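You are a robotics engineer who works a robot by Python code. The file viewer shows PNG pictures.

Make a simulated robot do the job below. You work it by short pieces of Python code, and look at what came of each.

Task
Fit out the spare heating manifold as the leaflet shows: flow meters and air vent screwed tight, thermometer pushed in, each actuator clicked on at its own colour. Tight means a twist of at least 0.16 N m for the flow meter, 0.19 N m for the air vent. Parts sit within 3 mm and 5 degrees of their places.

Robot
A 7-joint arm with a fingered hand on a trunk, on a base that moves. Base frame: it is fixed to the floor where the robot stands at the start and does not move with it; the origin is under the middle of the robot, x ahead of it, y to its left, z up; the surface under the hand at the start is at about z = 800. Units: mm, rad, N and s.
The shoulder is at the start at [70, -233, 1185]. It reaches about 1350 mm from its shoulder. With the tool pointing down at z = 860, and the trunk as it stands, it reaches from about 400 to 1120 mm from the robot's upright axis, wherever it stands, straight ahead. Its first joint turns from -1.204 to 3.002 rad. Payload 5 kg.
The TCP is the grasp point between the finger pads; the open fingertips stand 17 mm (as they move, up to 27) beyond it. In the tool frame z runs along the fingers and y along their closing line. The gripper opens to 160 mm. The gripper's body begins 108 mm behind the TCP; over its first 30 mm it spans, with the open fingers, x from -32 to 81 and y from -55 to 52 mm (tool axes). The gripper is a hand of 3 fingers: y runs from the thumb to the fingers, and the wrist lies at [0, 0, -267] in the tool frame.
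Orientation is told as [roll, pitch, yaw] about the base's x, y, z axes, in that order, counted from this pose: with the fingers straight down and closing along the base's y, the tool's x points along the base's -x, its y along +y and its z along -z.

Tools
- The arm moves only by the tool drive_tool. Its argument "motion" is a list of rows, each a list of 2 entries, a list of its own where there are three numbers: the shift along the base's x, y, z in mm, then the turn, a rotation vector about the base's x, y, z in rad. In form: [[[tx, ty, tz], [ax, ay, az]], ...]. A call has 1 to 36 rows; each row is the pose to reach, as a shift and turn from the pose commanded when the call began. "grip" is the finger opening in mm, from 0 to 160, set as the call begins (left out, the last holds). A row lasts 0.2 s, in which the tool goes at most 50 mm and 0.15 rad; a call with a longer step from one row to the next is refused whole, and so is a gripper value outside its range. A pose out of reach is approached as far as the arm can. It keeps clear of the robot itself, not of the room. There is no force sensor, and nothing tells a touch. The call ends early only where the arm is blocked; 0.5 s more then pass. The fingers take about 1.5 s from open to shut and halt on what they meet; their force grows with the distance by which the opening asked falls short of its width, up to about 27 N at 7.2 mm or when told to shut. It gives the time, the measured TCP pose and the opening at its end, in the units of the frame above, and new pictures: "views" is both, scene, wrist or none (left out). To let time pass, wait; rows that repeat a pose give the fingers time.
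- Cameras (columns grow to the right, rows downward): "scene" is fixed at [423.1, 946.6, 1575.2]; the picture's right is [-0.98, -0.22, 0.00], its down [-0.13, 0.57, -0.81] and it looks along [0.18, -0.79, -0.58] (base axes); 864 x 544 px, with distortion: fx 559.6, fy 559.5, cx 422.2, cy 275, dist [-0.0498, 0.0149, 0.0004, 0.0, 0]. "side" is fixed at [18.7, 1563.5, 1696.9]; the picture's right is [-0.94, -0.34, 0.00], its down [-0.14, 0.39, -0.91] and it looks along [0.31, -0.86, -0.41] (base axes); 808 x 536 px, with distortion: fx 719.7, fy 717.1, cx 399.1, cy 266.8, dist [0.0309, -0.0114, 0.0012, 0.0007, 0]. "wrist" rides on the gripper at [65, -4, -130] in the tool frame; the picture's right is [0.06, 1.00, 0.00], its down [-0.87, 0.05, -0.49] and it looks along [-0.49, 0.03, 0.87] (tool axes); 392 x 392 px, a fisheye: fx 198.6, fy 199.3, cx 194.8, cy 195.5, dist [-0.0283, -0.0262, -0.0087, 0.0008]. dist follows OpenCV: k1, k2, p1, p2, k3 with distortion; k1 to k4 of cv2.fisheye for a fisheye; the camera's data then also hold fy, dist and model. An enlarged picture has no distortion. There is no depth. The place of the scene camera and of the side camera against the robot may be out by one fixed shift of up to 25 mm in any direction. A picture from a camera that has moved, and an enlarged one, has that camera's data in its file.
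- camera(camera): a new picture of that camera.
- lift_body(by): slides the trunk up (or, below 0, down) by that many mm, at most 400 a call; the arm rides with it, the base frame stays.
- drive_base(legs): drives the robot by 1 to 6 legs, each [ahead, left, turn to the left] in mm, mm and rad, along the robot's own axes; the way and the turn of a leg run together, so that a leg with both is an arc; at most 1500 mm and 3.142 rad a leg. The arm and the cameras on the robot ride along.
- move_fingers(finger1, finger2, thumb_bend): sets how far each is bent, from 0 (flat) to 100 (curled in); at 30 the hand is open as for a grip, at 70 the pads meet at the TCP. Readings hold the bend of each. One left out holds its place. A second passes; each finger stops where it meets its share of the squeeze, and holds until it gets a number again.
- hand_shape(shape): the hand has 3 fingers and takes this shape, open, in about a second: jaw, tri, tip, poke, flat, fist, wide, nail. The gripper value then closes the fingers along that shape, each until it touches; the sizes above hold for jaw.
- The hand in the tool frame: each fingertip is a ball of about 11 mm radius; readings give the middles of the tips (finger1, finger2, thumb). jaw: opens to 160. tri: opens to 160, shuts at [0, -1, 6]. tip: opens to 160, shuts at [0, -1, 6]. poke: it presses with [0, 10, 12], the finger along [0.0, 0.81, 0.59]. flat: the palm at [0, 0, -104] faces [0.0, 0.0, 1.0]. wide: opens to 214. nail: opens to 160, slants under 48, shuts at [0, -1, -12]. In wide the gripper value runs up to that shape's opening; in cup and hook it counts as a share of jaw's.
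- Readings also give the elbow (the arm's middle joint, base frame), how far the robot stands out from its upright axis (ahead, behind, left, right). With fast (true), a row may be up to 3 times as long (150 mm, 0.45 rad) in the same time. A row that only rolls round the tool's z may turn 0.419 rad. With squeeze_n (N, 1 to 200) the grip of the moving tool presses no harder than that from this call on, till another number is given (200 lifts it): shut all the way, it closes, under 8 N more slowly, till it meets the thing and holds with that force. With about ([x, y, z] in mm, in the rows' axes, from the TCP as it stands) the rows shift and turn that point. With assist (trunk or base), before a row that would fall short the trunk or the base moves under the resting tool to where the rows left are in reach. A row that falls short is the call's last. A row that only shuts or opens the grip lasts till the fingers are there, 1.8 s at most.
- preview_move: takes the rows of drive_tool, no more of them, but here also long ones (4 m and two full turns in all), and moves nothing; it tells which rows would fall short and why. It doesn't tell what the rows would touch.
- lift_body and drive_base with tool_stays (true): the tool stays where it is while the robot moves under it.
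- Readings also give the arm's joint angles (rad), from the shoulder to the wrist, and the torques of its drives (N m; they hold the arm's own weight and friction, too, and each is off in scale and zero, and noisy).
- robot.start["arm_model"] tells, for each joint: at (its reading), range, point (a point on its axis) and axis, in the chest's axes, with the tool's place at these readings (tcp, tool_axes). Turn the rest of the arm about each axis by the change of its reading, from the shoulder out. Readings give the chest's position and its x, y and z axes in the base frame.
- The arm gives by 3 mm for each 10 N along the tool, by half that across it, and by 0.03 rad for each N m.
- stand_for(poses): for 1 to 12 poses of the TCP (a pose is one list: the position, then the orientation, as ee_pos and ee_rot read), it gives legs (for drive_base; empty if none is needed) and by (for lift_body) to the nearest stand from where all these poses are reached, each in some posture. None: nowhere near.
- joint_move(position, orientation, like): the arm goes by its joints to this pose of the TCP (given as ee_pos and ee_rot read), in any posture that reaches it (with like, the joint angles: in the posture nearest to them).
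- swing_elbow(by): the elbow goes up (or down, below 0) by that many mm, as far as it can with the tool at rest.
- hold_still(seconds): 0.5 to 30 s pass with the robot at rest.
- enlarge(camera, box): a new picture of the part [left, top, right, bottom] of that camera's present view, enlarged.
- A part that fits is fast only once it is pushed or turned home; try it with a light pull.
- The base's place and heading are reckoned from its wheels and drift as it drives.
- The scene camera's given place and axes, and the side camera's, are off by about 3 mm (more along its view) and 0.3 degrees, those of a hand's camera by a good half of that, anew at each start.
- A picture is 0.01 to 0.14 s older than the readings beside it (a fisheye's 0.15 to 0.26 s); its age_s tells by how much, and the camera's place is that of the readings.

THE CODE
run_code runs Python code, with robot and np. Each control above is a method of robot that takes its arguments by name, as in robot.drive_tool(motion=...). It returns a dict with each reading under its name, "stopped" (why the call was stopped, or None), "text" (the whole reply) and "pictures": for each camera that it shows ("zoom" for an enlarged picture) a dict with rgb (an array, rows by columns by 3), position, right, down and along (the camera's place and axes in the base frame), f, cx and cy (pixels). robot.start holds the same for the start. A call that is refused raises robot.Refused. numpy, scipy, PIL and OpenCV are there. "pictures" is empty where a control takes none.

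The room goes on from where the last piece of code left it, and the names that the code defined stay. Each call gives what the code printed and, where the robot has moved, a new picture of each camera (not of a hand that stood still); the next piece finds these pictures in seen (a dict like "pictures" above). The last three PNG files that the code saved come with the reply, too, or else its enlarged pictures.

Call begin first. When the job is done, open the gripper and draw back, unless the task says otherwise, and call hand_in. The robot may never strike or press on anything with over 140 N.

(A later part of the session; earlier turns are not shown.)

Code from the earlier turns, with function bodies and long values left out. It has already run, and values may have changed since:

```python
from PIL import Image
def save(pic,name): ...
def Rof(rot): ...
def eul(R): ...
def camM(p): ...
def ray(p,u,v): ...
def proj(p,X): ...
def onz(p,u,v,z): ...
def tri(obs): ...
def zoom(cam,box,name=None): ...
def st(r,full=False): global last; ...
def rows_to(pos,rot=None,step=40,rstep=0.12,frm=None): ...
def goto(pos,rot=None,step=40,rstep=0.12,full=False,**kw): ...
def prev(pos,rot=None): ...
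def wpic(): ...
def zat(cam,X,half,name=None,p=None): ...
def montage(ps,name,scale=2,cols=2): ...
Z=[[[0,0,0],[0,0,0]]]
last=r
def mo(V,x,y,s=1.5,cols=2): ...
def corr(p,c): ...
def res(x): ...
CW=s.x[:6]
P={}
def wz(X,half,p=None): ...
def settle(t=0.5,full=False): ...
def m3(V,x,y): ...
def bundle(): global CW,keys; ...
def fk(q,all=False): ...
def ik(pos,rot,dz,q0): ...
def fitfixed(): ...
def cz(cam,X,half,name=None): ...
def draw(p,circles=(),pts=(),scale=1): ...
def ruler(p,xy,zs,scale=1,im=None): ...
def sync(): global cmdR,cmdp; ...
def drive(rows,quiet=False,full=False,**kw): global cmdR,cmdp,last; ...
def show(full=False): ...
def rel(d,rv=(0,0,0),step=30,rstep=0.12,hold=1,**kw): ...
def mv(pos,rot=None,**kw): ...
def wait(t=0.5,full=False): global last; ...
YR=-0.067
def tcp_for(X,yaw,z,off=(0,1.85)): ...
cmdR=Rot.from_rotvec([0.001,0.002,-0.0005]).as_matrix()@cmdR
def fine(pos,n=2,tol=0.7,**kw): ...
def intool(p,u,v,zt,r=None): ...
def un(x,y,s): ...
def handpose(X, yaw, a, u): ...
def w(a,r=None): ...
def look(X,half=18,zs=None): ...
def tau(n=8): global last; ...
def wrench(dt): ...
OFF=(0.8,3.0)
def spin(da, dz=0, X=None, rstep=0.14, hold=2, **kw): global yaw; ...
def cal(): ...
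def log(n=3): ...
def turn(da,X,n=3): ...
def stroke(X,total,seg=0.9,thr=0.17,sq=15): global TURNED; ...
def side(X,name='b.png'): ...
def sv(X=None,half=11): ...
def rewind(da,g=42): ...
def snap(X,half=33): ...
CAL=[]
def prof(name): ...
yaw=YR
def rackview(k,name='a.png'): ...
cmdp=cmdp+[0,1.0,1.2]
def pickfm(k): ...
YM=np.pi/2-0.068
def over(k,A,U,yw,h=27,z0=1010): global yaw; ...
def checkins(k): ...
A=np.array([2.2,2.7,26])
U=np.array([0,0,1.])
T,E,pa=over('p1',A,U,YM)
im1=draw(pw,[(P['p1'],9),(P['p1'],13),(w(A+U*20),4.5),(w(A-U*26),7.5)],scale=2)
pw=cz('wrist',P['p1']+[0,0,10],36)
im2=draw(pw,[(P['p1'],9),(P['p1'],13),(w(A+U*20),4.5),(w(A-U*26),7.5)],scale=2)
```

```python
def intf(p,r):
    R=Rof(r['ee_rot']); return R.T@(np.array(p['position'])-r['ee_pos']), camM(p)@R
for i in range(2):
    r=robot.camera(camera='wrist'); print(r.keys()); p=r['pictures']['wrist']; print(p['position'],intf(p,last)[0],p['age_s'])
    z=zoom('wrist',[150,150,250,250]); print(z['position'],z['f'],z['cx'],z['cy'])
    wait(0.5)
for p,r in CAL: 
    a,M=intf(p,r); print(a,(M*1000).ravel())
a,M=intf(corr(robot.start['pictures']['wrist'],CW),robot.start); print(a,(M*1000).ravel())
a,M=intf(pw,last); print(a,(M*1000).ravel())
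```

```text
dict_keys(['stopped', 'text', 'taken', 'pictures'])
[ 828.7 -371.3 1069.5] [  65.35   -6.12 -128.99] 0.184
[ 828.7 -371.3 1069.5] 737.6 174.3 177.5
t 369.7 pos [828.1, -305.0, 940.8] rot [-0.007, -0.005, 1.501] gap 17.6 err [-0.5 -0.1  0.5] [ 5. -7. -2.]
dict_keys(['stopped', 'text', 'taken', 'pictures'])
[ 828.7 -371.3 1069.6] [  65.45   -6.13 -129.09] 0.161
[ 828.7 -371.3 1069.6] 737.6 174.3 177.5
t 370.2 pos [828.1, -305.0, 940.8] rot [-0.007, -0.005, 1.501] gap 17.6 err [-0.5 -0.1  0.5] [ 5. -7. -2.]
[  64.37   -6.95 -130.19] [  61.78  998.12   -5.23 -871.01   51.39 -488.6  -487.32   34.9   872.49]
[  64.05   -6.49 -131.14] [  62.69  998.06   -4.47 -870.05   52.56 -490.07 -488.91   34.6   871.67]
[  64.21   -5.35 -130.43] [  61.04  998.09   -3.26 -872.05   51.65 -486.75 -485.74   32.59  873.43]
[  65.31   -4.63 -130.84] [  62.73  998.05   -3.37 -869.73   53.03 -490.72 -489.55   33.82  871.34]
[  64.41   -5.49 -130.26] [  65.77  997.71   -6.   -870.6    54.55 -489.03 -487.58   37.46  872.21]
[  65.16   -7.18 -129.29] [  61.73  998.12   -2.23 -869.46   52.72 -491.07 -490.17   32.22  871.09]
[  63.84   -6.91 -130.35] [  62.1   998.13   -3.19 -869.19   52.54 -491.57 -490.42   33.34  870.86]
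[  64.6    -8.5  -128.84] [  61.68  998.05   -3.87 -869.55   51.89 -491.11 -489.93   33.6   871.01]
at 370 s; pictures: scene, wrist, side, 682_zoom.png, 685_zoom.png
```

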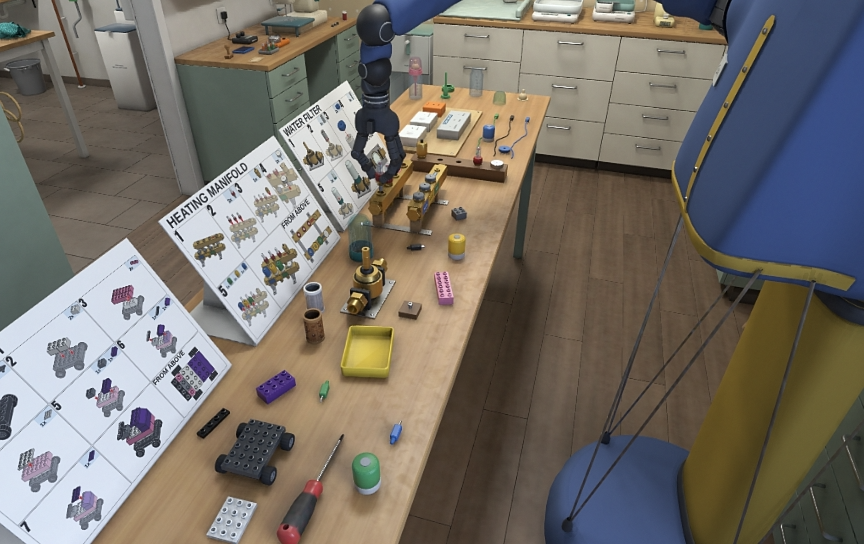

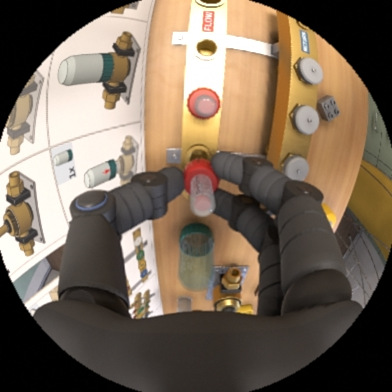

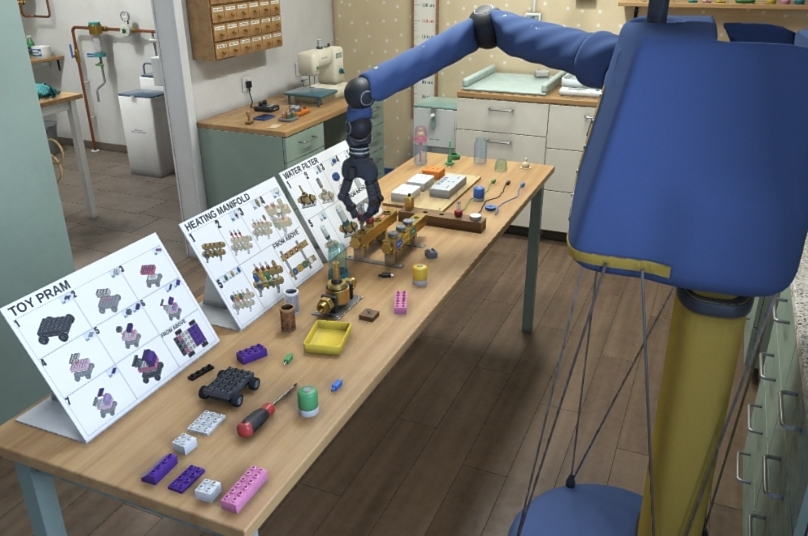

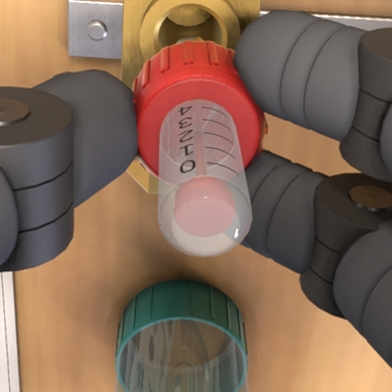

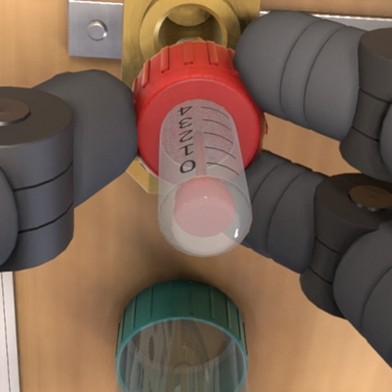

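```python
MP=np.array([64.3,-6.3,-130.2]); MM=np.mean([intf(p,r)[1] for p,r in CAL],0); u_,_,v_=np.linalg.svd(MM); MM=u_@v_
def tf(p,r=None):
    r=r or last; R=Rof(r['ee_rot']); q=dict(p); q['position']=np.array(r['ee_pos'])+R@MP; q['right'],q['down'],q['along']=MM@R.T; return q
WP=robot.start['pictures']['wrist']
_cz=cz
def cz(cam,X,half,name=None):
    if cam!='wrist': return _cz(cam,X,half,name)
    q=tf(zat('wrist',X,half,p=tf(WP)))
    if name: save(q,name)
    return q
OFF=(1.6,1.4)
t0=tau(5)
def lower(steps,t0,lim=3.0):
    for s in steps:
        rel([0,0,-s],step=4,hold=3,quiet=True); t=tau(3); F=wrench(t-t0); print(last['ee_pos'],'cmd z %.1f'%cmdp[2],'F',F)
        if F[2]>lim and s<5: break
lower([19,2,2,2,1.5,1.5,1.5],t0)
pw,ps=look(P['p1'])
```

```text
[828.5, -306.7, 921.2] cmd z 921.3 F [ 0.11 -0.15  0.19]
[828.6, -305.7, 919.2] cmd z 919.3 F [ 0.31  0.08 -0.29]
[827.8, -305.0, 915.8] cmd z 917.3 F [ 1.47 -1.95  0.45]
[828.3, -306.0, 914.5] cmd z 915.3 F [ 1.99 -1.54 -1.06]
[828.4, -306.0, 914.2] cmd z 913.8 F [ 1.45 -2.71  2.93]
[828.5, -305.9, 914.0] cmd z 912.3 F [ 0.82 -3.3   6.79]
at 388 s; pictures: scene, wrist, side, a.png, b.png
```

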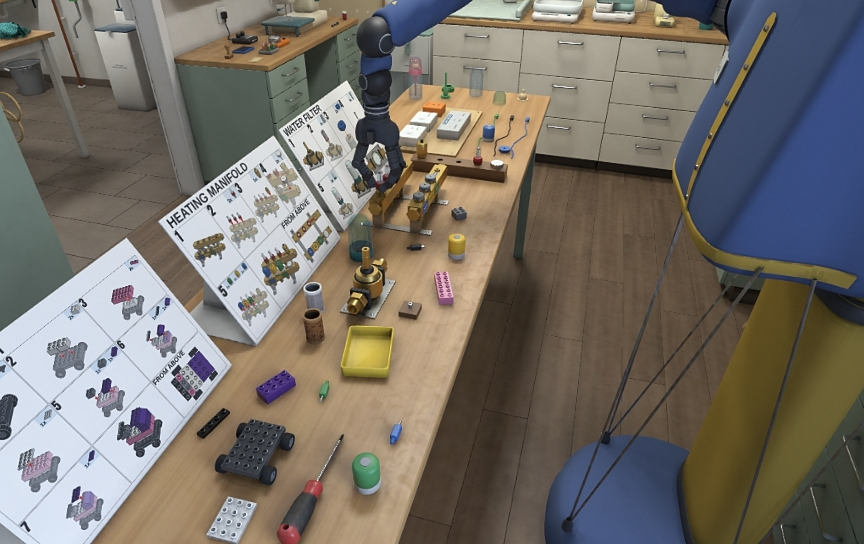

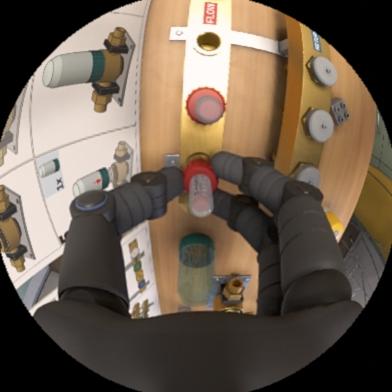

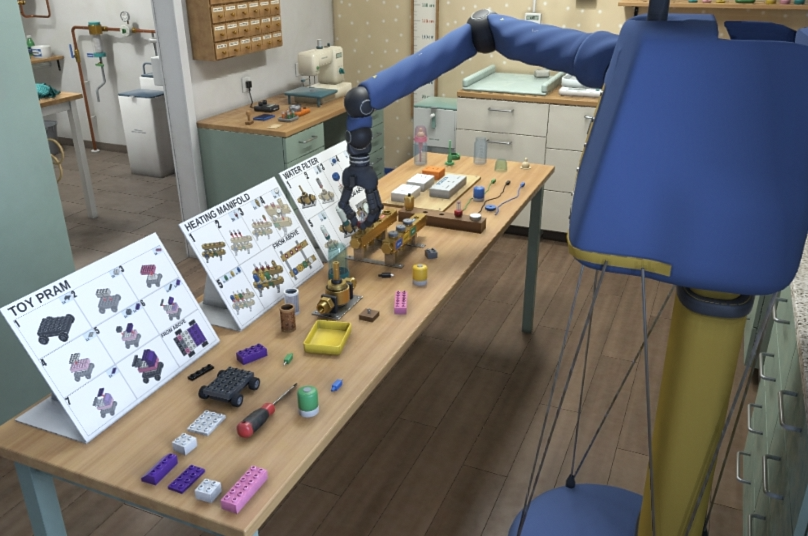

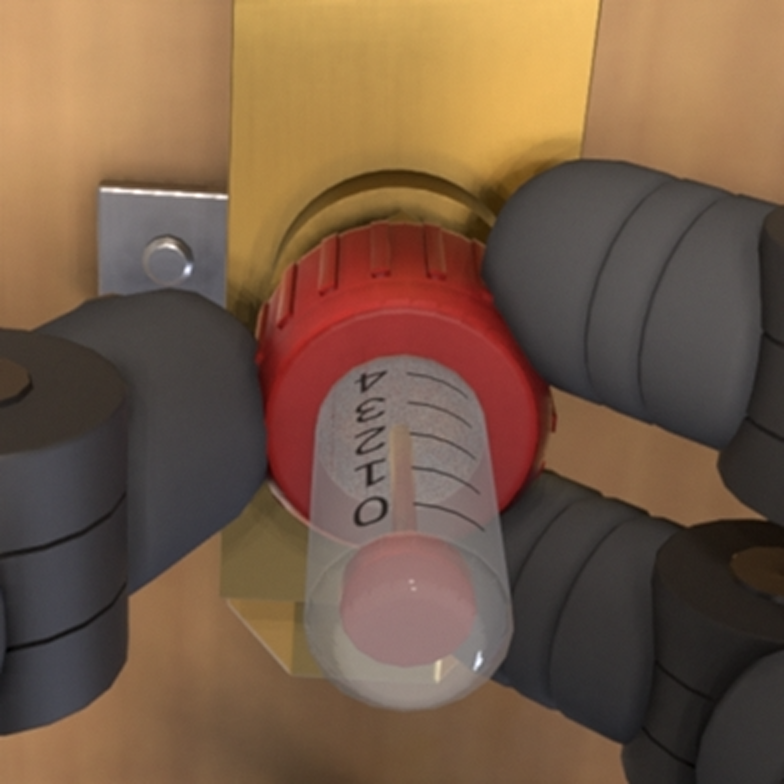

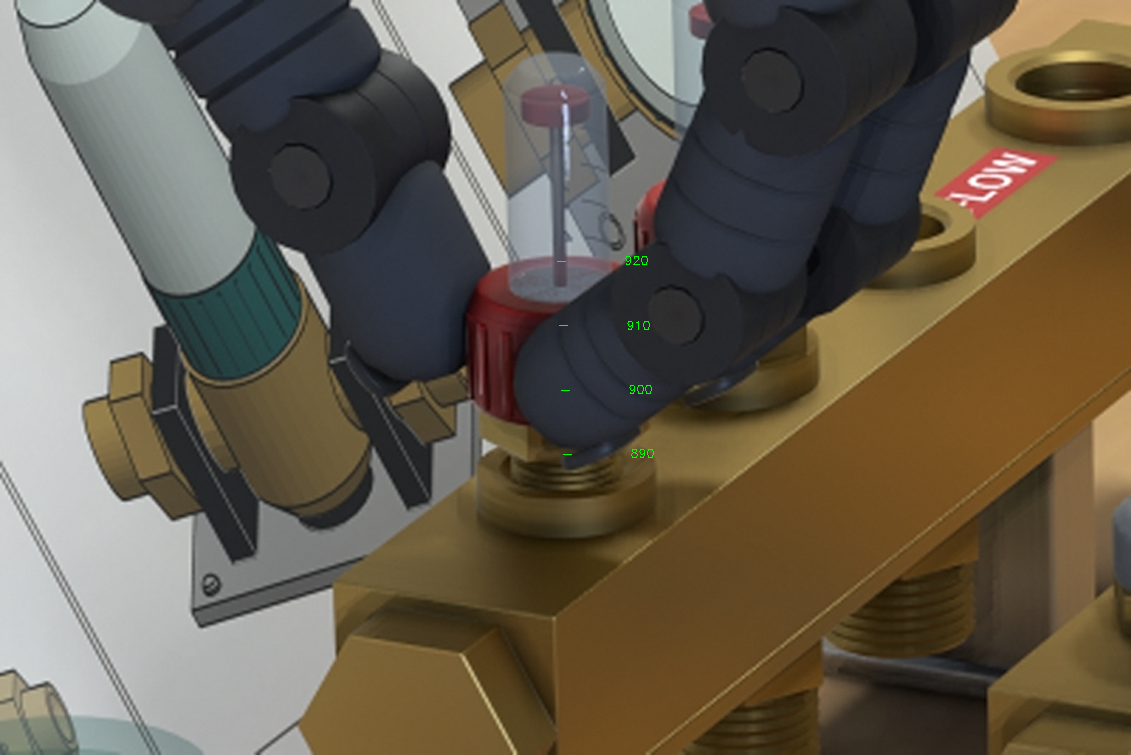

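```python
X=P['p1']; rel([0.2,-0.6,1.0],hold=2); print(cmdp+cmdR@np.array([*OFF,0]))
PITCH=1.2; CAL=[]
def wide(): CAL.append((cz('wrist',w([25,0,-10]),75),last))
spin(-0.6,-0.1); log(2); wide()
spin(-0.22,0); log(2); wide(); TURNED=0.82
drive(Z,grip=29); log(2); wide()
spin(1.1); log(2); wide()
spin(0.25); log(2); wide()
montage([draw(p,scale=1.3) for p,_ in CAL],'a.png',1,3); side(X)
```

```text
t 388.7 pos [828.6, -306.0, 914.0] rot [-0.005, -0.005, 1.501] gap 17.1 err [-0.2 -0.5  0.7] [ 5. -5. -2.]
[ 827.31 -306.97  913.27]
t 390.2 pos [830.6, -306.8, 914.9] rot [-0.001, -0.005, 0.901] gap 16.8 err [ 1.2 -0.2  1.7] [ 3. -4. -2.]
   yaw 0.90 q7 -0.03 q5 -1.19 tau7 0.080 axis [ 828.5 -307.3  914.9] gap 16.8 t56 [0.21 0.29]
t 392.1 pos [830.5, -308.9, 913.9] rot [0.002, -0.008, 0.68] gap 16.8 err [ 1.1 -1.9  0.7] [ 7. -5. -3.]
   yaw 0.68 q7 0.18 q5 -1.21 tau7 0.065 axis [ 828.4 -308.8  913.9] gap 16.8 t56 [-0.21  0.61]
t 394.1 pos [828.4, -309.6, 913.4] rot [0.002, -0.005, 0.68] gap 29.7 err [-1.  -2.6  0.2] [ 5. -3. -3.]
   yaw 0.68 q7 0.18 q5 -1.21 tau7 -0.010 axis [ 826.5 -309.6  913.5] gap 29.6 t56 [-0.19 -0.36]
t 397.2 pos [829.2, -305.7, 912.4] rot [0.002, -0.005, 1.783] gap 29.6 err [ 0.9 -0.6 -0.8] [4. 3. 0.]
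   yaw 1.78 q7 -0.88 q5 -1.12 tau7 -0.040 axis [ 828.2 -307.6  912.5] gap 29.6 t56 [-0.15 -0.33]
t 399.2 pos [828.3, -304.7, 913.0] rot [-0.004, -0.008, 2.03] gap 29.6 err [ 0.5  0.2 -0.2] [ 9. -0. -3.]
   yaw 2.03 q7 -1.11 q5 -1.08 tau7 0.020 axis [ 827.8 -306.7  913. ] gap 29.6 t56 [-0.24 -0.36]
at 400 s; pictures: scene, wrist, side, a.png, b.png
```

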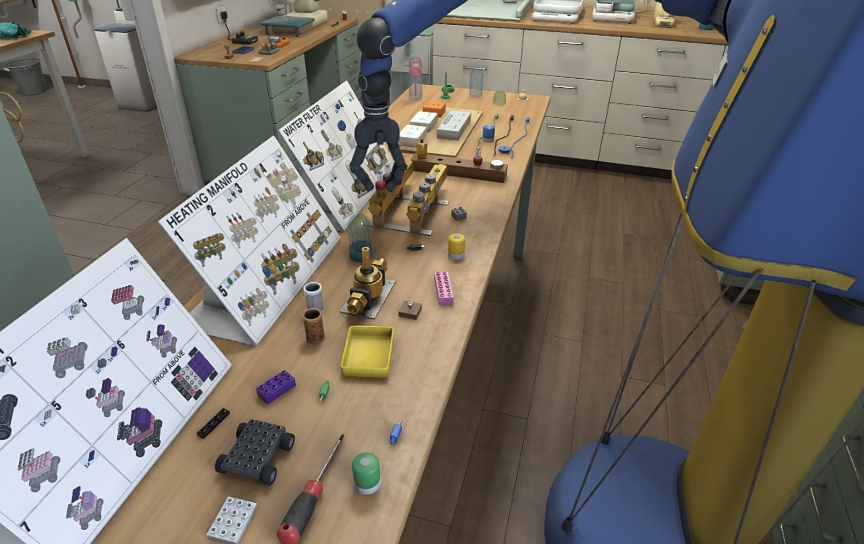

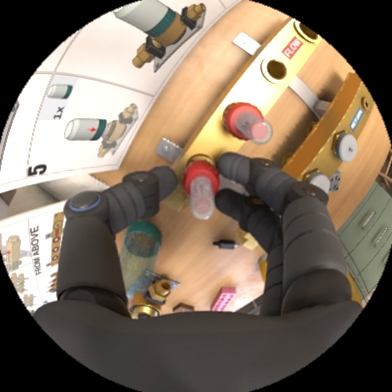

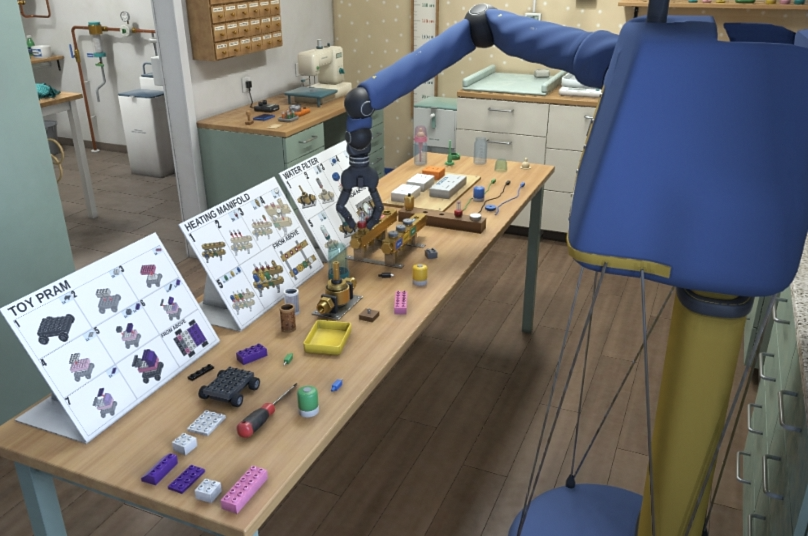

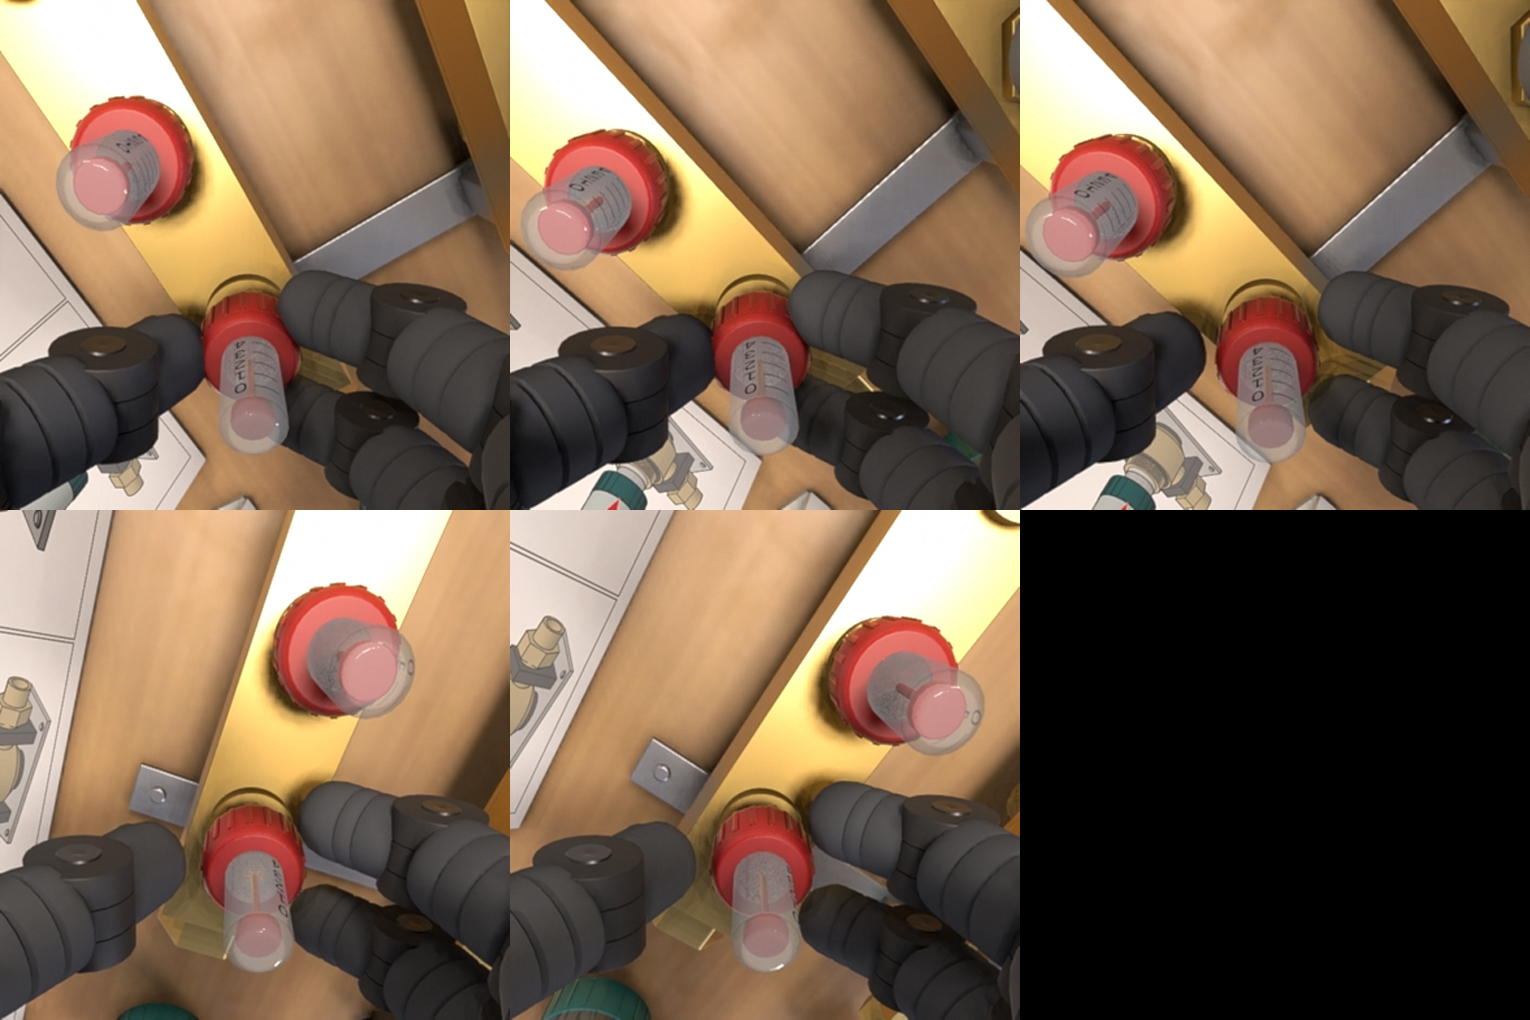

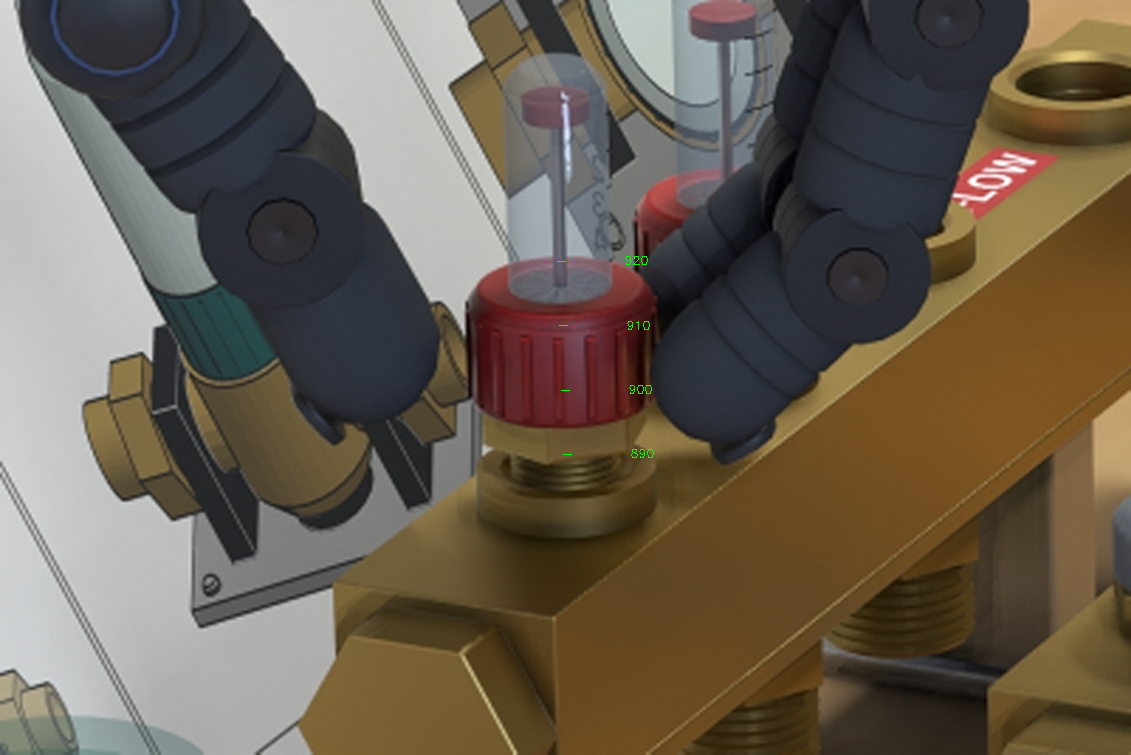

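```python
def centre(X,z,yw=None):
    global yaw
    yw=yaw if yw is None else yw
    T=tcp_for(X,yw,z,OFF); 
    if abs(yw-yaw)>1e-6: spin(yw-yaw,quiet=True,hold=0)
    mv(T,[0,0,yw],quiet=True,hold=1)
def strokes(X,hi,lo,n,z0=914.5,dz=4.5,tot=25.0,g=32,sq=16,thr=0.2,pics=True):
    global TURNED
    for k in range(n):
        drive(Z,grip=g,quiet=True) if last['finger_gap']<g-3 else None
        centre(X,z0-dz*min(TURNED/tot,1),hi)
        drive(Z,grip=0,squeeze_n=sq,quiet=True)
        spin(lo-hi,-dz*(hi-lo)/tot,quiet=True); TURNED+=hi-lo
        print('%.1f'%TURNED,end=''); t=log(2)
        if last['stopped']: print('STOP'); return True
        if pics: snap(X)
        if abs(t[6])>thr:
            t=log(6)
            if abs(t[6])>thr: print('torque rose'); return True
    return False
X=P['p1']=np.array([826.9,-307.5,887.]); CAL=[]
hit=strokes(X,2.08,0.60,8)
montage([draw(p,scale=1.0) for p,_ in CAL],'a.png',1,4)
drive(Z,grip=32,quiet=True); centre(X,cmdp[2],1.9); wait(0.5); side(X); print(last['chest position'])
```

```text
2.3   yaw 0.60 q7 0.27 q5 -1.22 tau7 0.075 axis [ 826.3 -308.4  912.9] gap 17.2 t56 [ 0.72 -0.99]
3.8   yaw 0.60 q7 0.26 q5 -1.22 tau7 0.065 axis [ 828.3 -309.8  912.3] gap 17.3 t56 [-0.68 -0.21]
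5.3   yaw 0.60 q7 0.26 q5 -1.23 tau7 0.020 axis [ 825.7 -309.1  912.1] gap 17.2 t56 [ 0.73 -0.17]
6.7   yaw 0.60 q7 0.27 q5 -1.24 tau7 -0.040 axis [ 826.5 -307.5  912.3] gap 14.0 t56 [ 1.07 -0.21]
8.2   yaw 0.60 q7 0.27 q5 -1.24 tau7 0.090 axis [ 827.5 -308.4  912.2] gap 17.4 t56 [0.91 0.35]
9.7   yaw 0.60 q7 0.26 q5 -1.25 tau7 0.035 axis [ 827.8 -308.5  912.3] gap 15.5 t56 [0.74 0.49]
11.2   yaw 0.60 q7 0.26 q5 -1.25 tau7 0.055 axis [ 827.1 -308.4  911.4] gap 14.6 t56 [0.36 0.72]
12.7   yaw 0.60 q7 0.26 q5 -1.26 tau7 0.045 axis [ 827.2 -310.3  909.7] gap 17.1 t56 [ 2.   -0.14]
t 477.7 pos [828.1, -305.6, 912.4] rot [-0.005, -0.003, 1.898] gap 32.4 err [ 0.4 -0.1  0.2] [ 4. -4. -2.]
[6.6, -5.9, 1377.0]
at 478 s; pictures: scene, wrist, side, a.png, b.png
```

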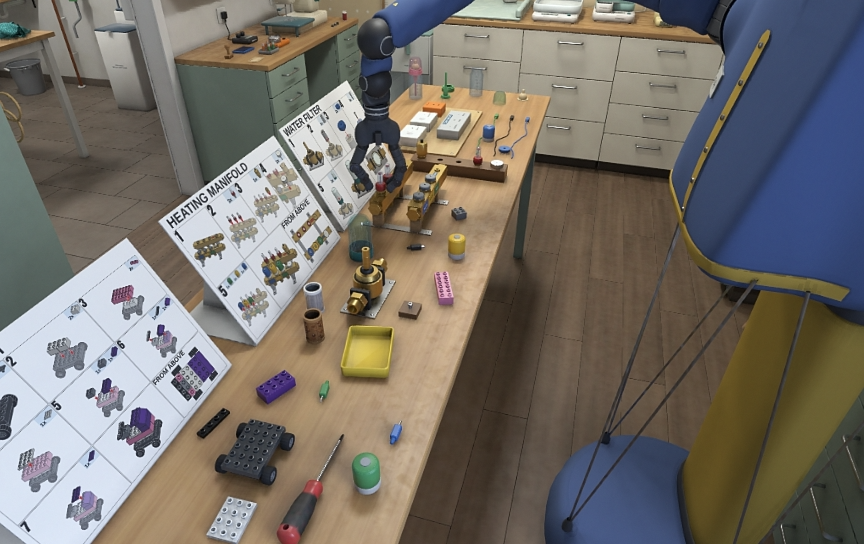

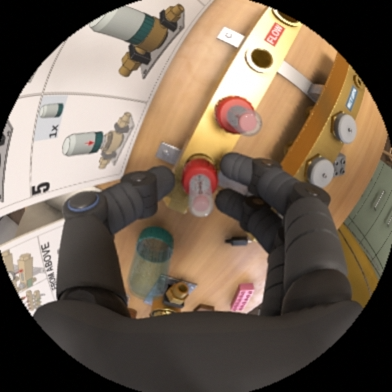

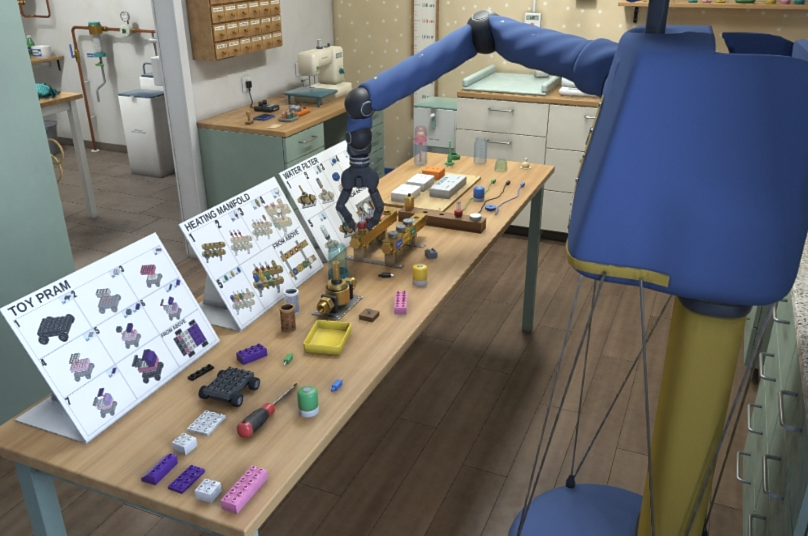

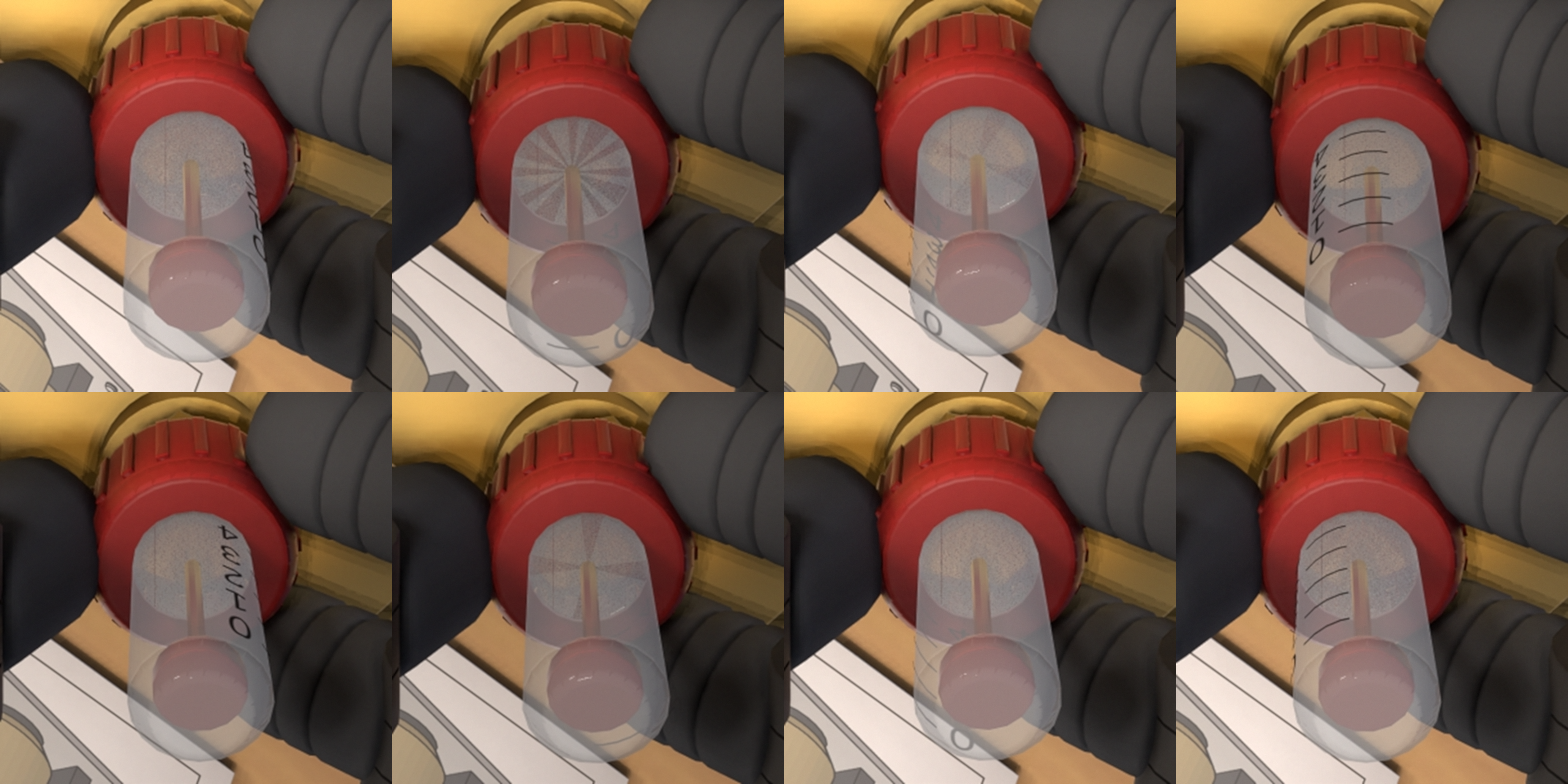

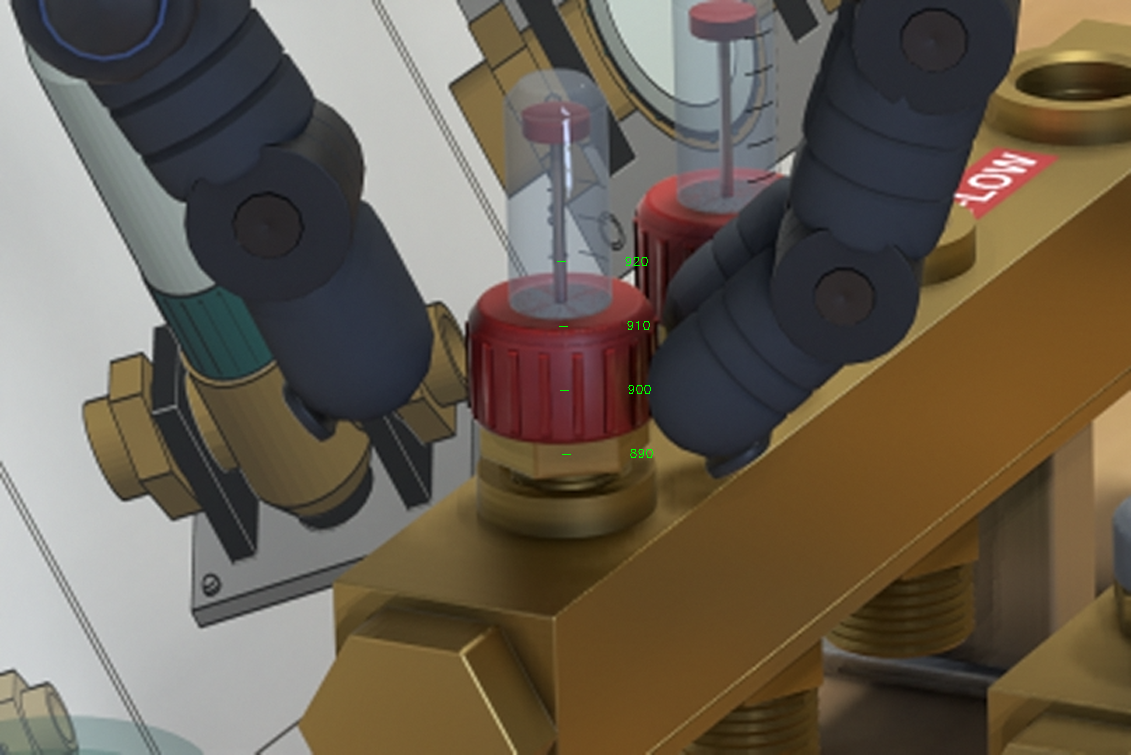

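```python
CAL=[]
hit=strokes(X,2.08,0.60,10,thr=0.17,sq=18)
montage([draw(p,scale=0.8) for p,_ in CAL],'a.png',1,5); side(X); print(hit,TURNED)
```

```text
14.1   yaw 0.60 q7 0.26 q5 -1.26 tau7 0.085 axis [ 828.5 -308.6  911.3] gap 15.5 t56 [ 0.94 -0.24]
15.6   yaw 0.60 q7 0.26 q5 -1.26 tau7 0.045 axis [ 827.5 -309.3  910.5] gap 14.4 t56 [1.09 0.51]
17.1   yaw 0.60 q7 0.26 q5 -1.25 tau7 0.055 axis [ 827.9 -309.5  909.8] gap 15.8 t56 [0.34 0.73]
18.6   yaw 0.60 q7 0.25 q5 -1.26 tau7 0.030 axis [ 827.3 -310.2  909.5] gap 16.4 t56 [ 2.19 -0.22]
20.1   yaw 0.60 q7 0.26 q5 -1.27 tau7 -0.015 axis [ 827.3 -309.3  911.2] gap 16.0 t56 [1.11 0.6 ]
21.5   yaw 0.60 q7 0.27 q5 -1.25 tau7 0.070 axis [ 827.9 -310.   908.6] gap 15.8 t56 [2.32 0.06]
23.0   yaw 0.60 q7 0.26 q5 -1.26 tau7 0.035 axis [ 827.5 -309.2  909.1] gap 15.9 t56 [1.59 0.56]
24.5   yaw 0.60 q7 0.27 q5 -1.25 tau7 0.075 axis [ 828.3 -310.2  910. ] gap 16.0 t56 [ 2.62 -0.51]
26.0   yaw 0.60 q7 0.26 q5 -1.26 tau7 0.410 axis [ 824.5 -312.   908.6] gap 16.1 t56 [ 4.34 -0.76]
   yaw 0.60 q7 0.26 q5 -1.26 tau7 0.398 axis [ 824.5 -312.   908.6] gap 16.0 t56 [ 4.29 -0.73]
torque rose
True 25.980000000000004
at 563 s; pictures: scene, wrist, side, a.png, b.png
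```

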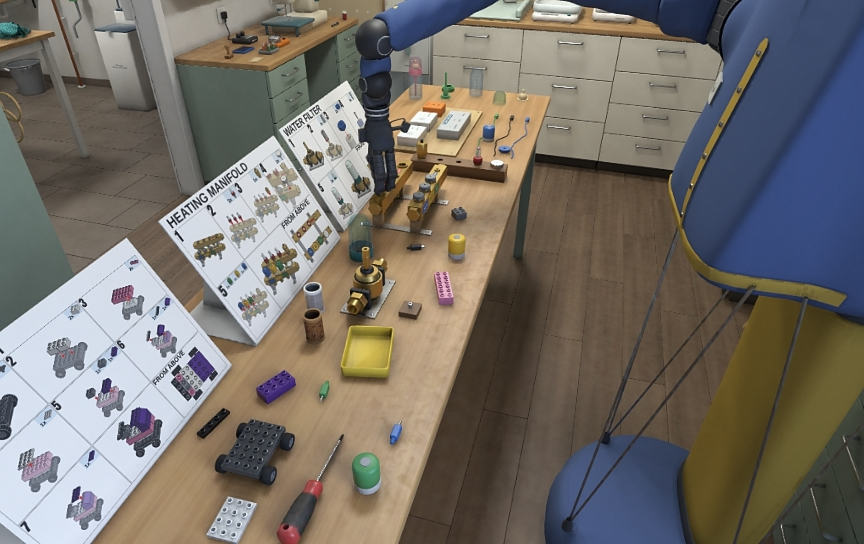

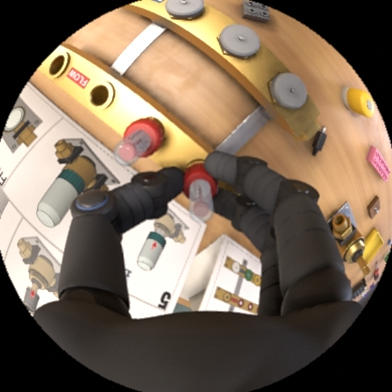

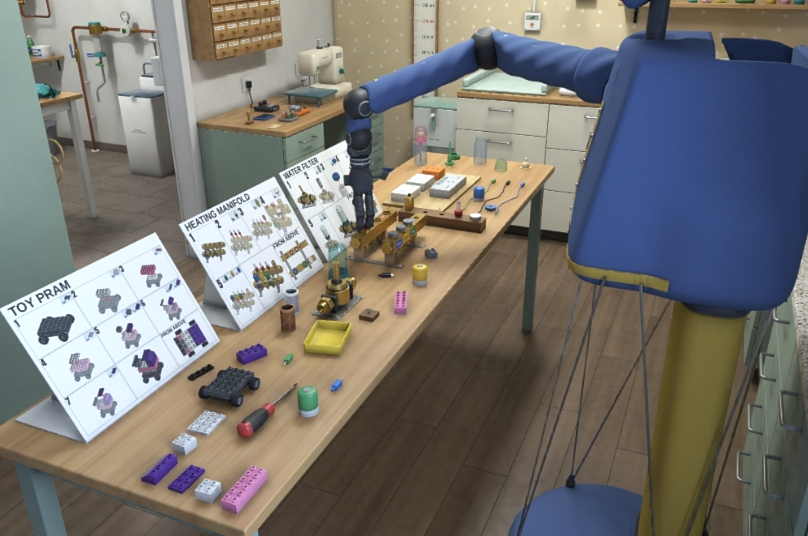

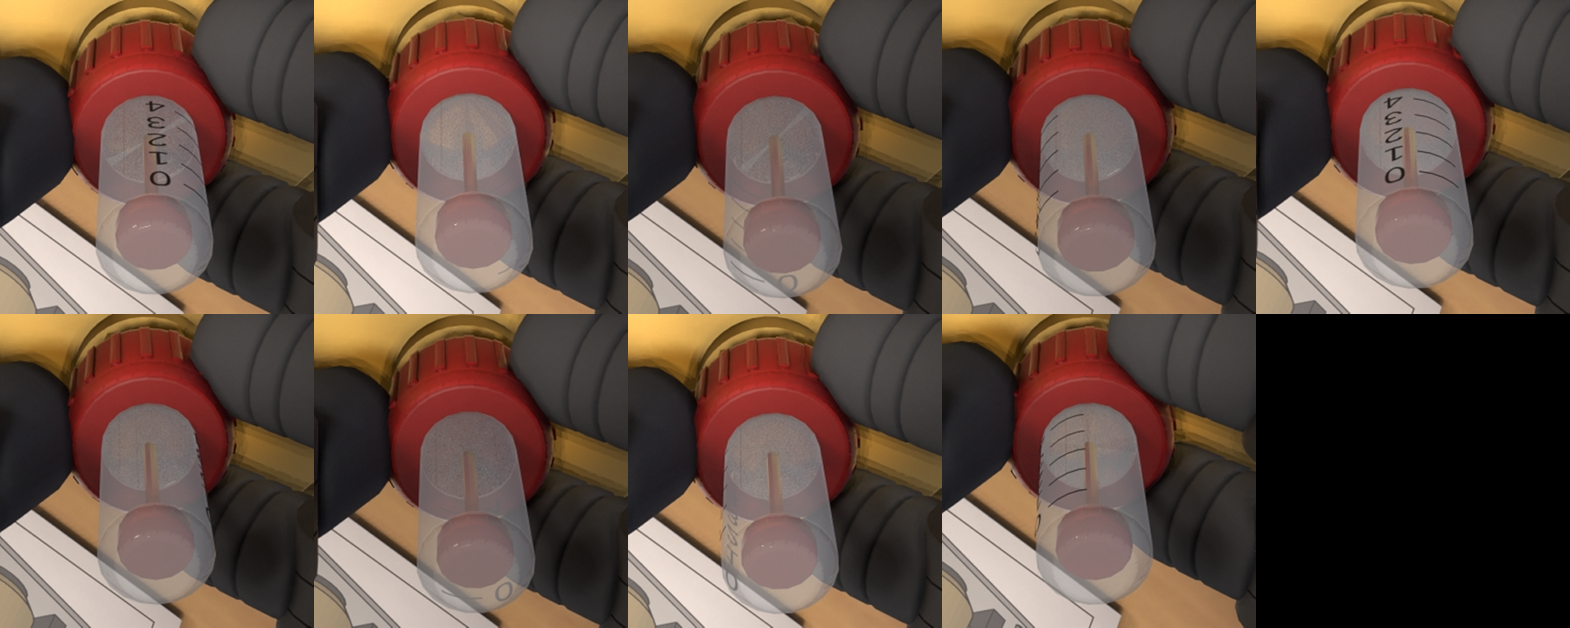

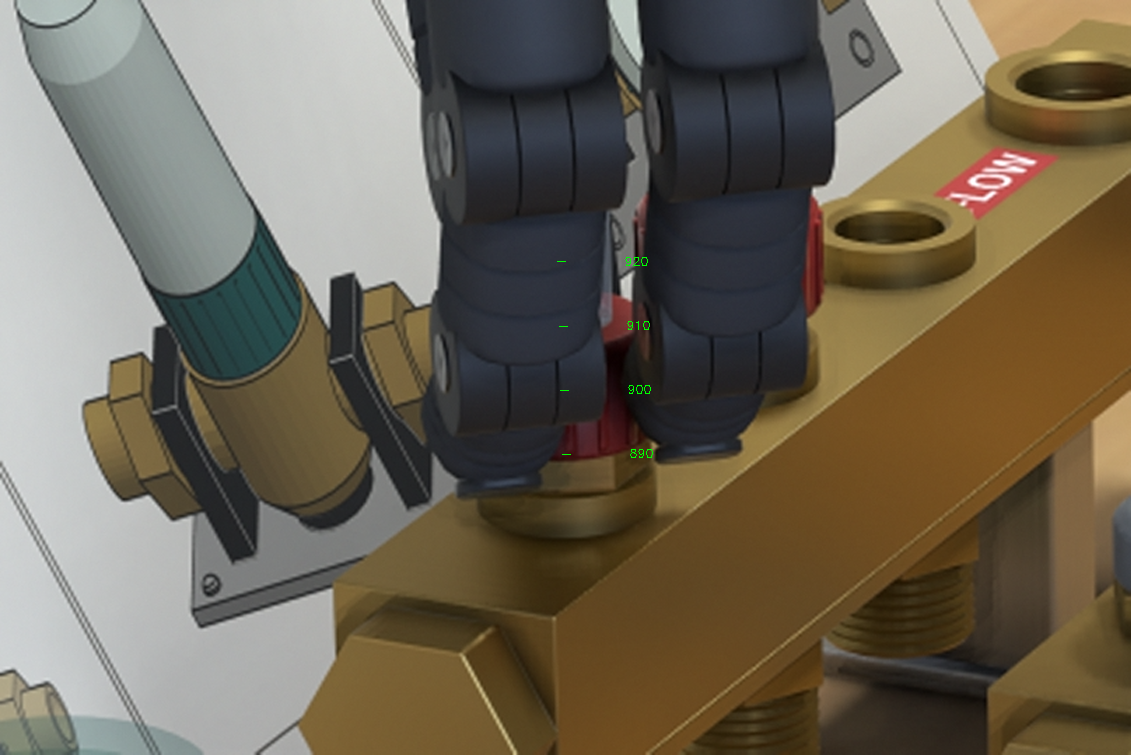

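```python
def confirm(X,z,yw,goal=0.31,g=34,n=7):
    global CAL
    CAL=[]
    drive(Z,grip=g,quiet=True); centre(X,z,yw); wait(0.5); fine(tcp_for(X,yw,z,OFF),quiet=True); tf_=tau(10); print('free',tf_)
    drive(Z,grip=0,squeeze_n=27,quiet=True); log(3); snap(X)
    for i in range(n):
        spin(-0.05,quiet=True); t=log(6); snap(X)
        if t[6]-tf_[6]>goal: break
    montage([draw(p,scale=1.0) for p,_ in CAL],'a.png',1,4)
    drive(Z,grip=g,quiet=True); wait(0.5)
confirm(X,910.5,1.75); side(X)
```

```text
t 567.5 pos [829.8, -305.2, 909.1] rot [-0.002, -0.005, 1.747] gap 33.8 err [ 1.8  0.5 -1.4] [ 5. -1. -3.]
free [46.6  -4.13 16.86 -3.11 -0.22 -0.34 -0.04]
   yaw 1.75 q7 -0.83 q5 -1.15 tau7 -0.037 axis [ 828.  -307.1  911.3] gap 16.6 t56 [-0.39 -0.05]
   yaw 1.70 q7 -0.79 q5 -1.15 tau7 0.153 axis [ 828.  -307.2  911.2] gap 16.3 t56 [-0.61 -0.33]
   yaw 1.65 q7 -0.75 q5 -1.16 tau7 0.253 axis [ 828.  -307.   911.1] gap 16.5 t56 [-0.82 -0.28]
   yaw 1.60 q7 -0.70 q5 -1.16 tau7 0.433 axis [ 828.1 -306.9  911.1] gap 16.4 t56 [-0.7  -0.33]
t 589.9 pos [828.8, -305.0, 911.6] rot [-0.003, -0.007, 1.598] gap 33.7 err [ 3.2  1.9 -0.9] [ 7. -3. -2.]
at 590 s; pictures: scene, wrist, side, a.png, b.png
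```

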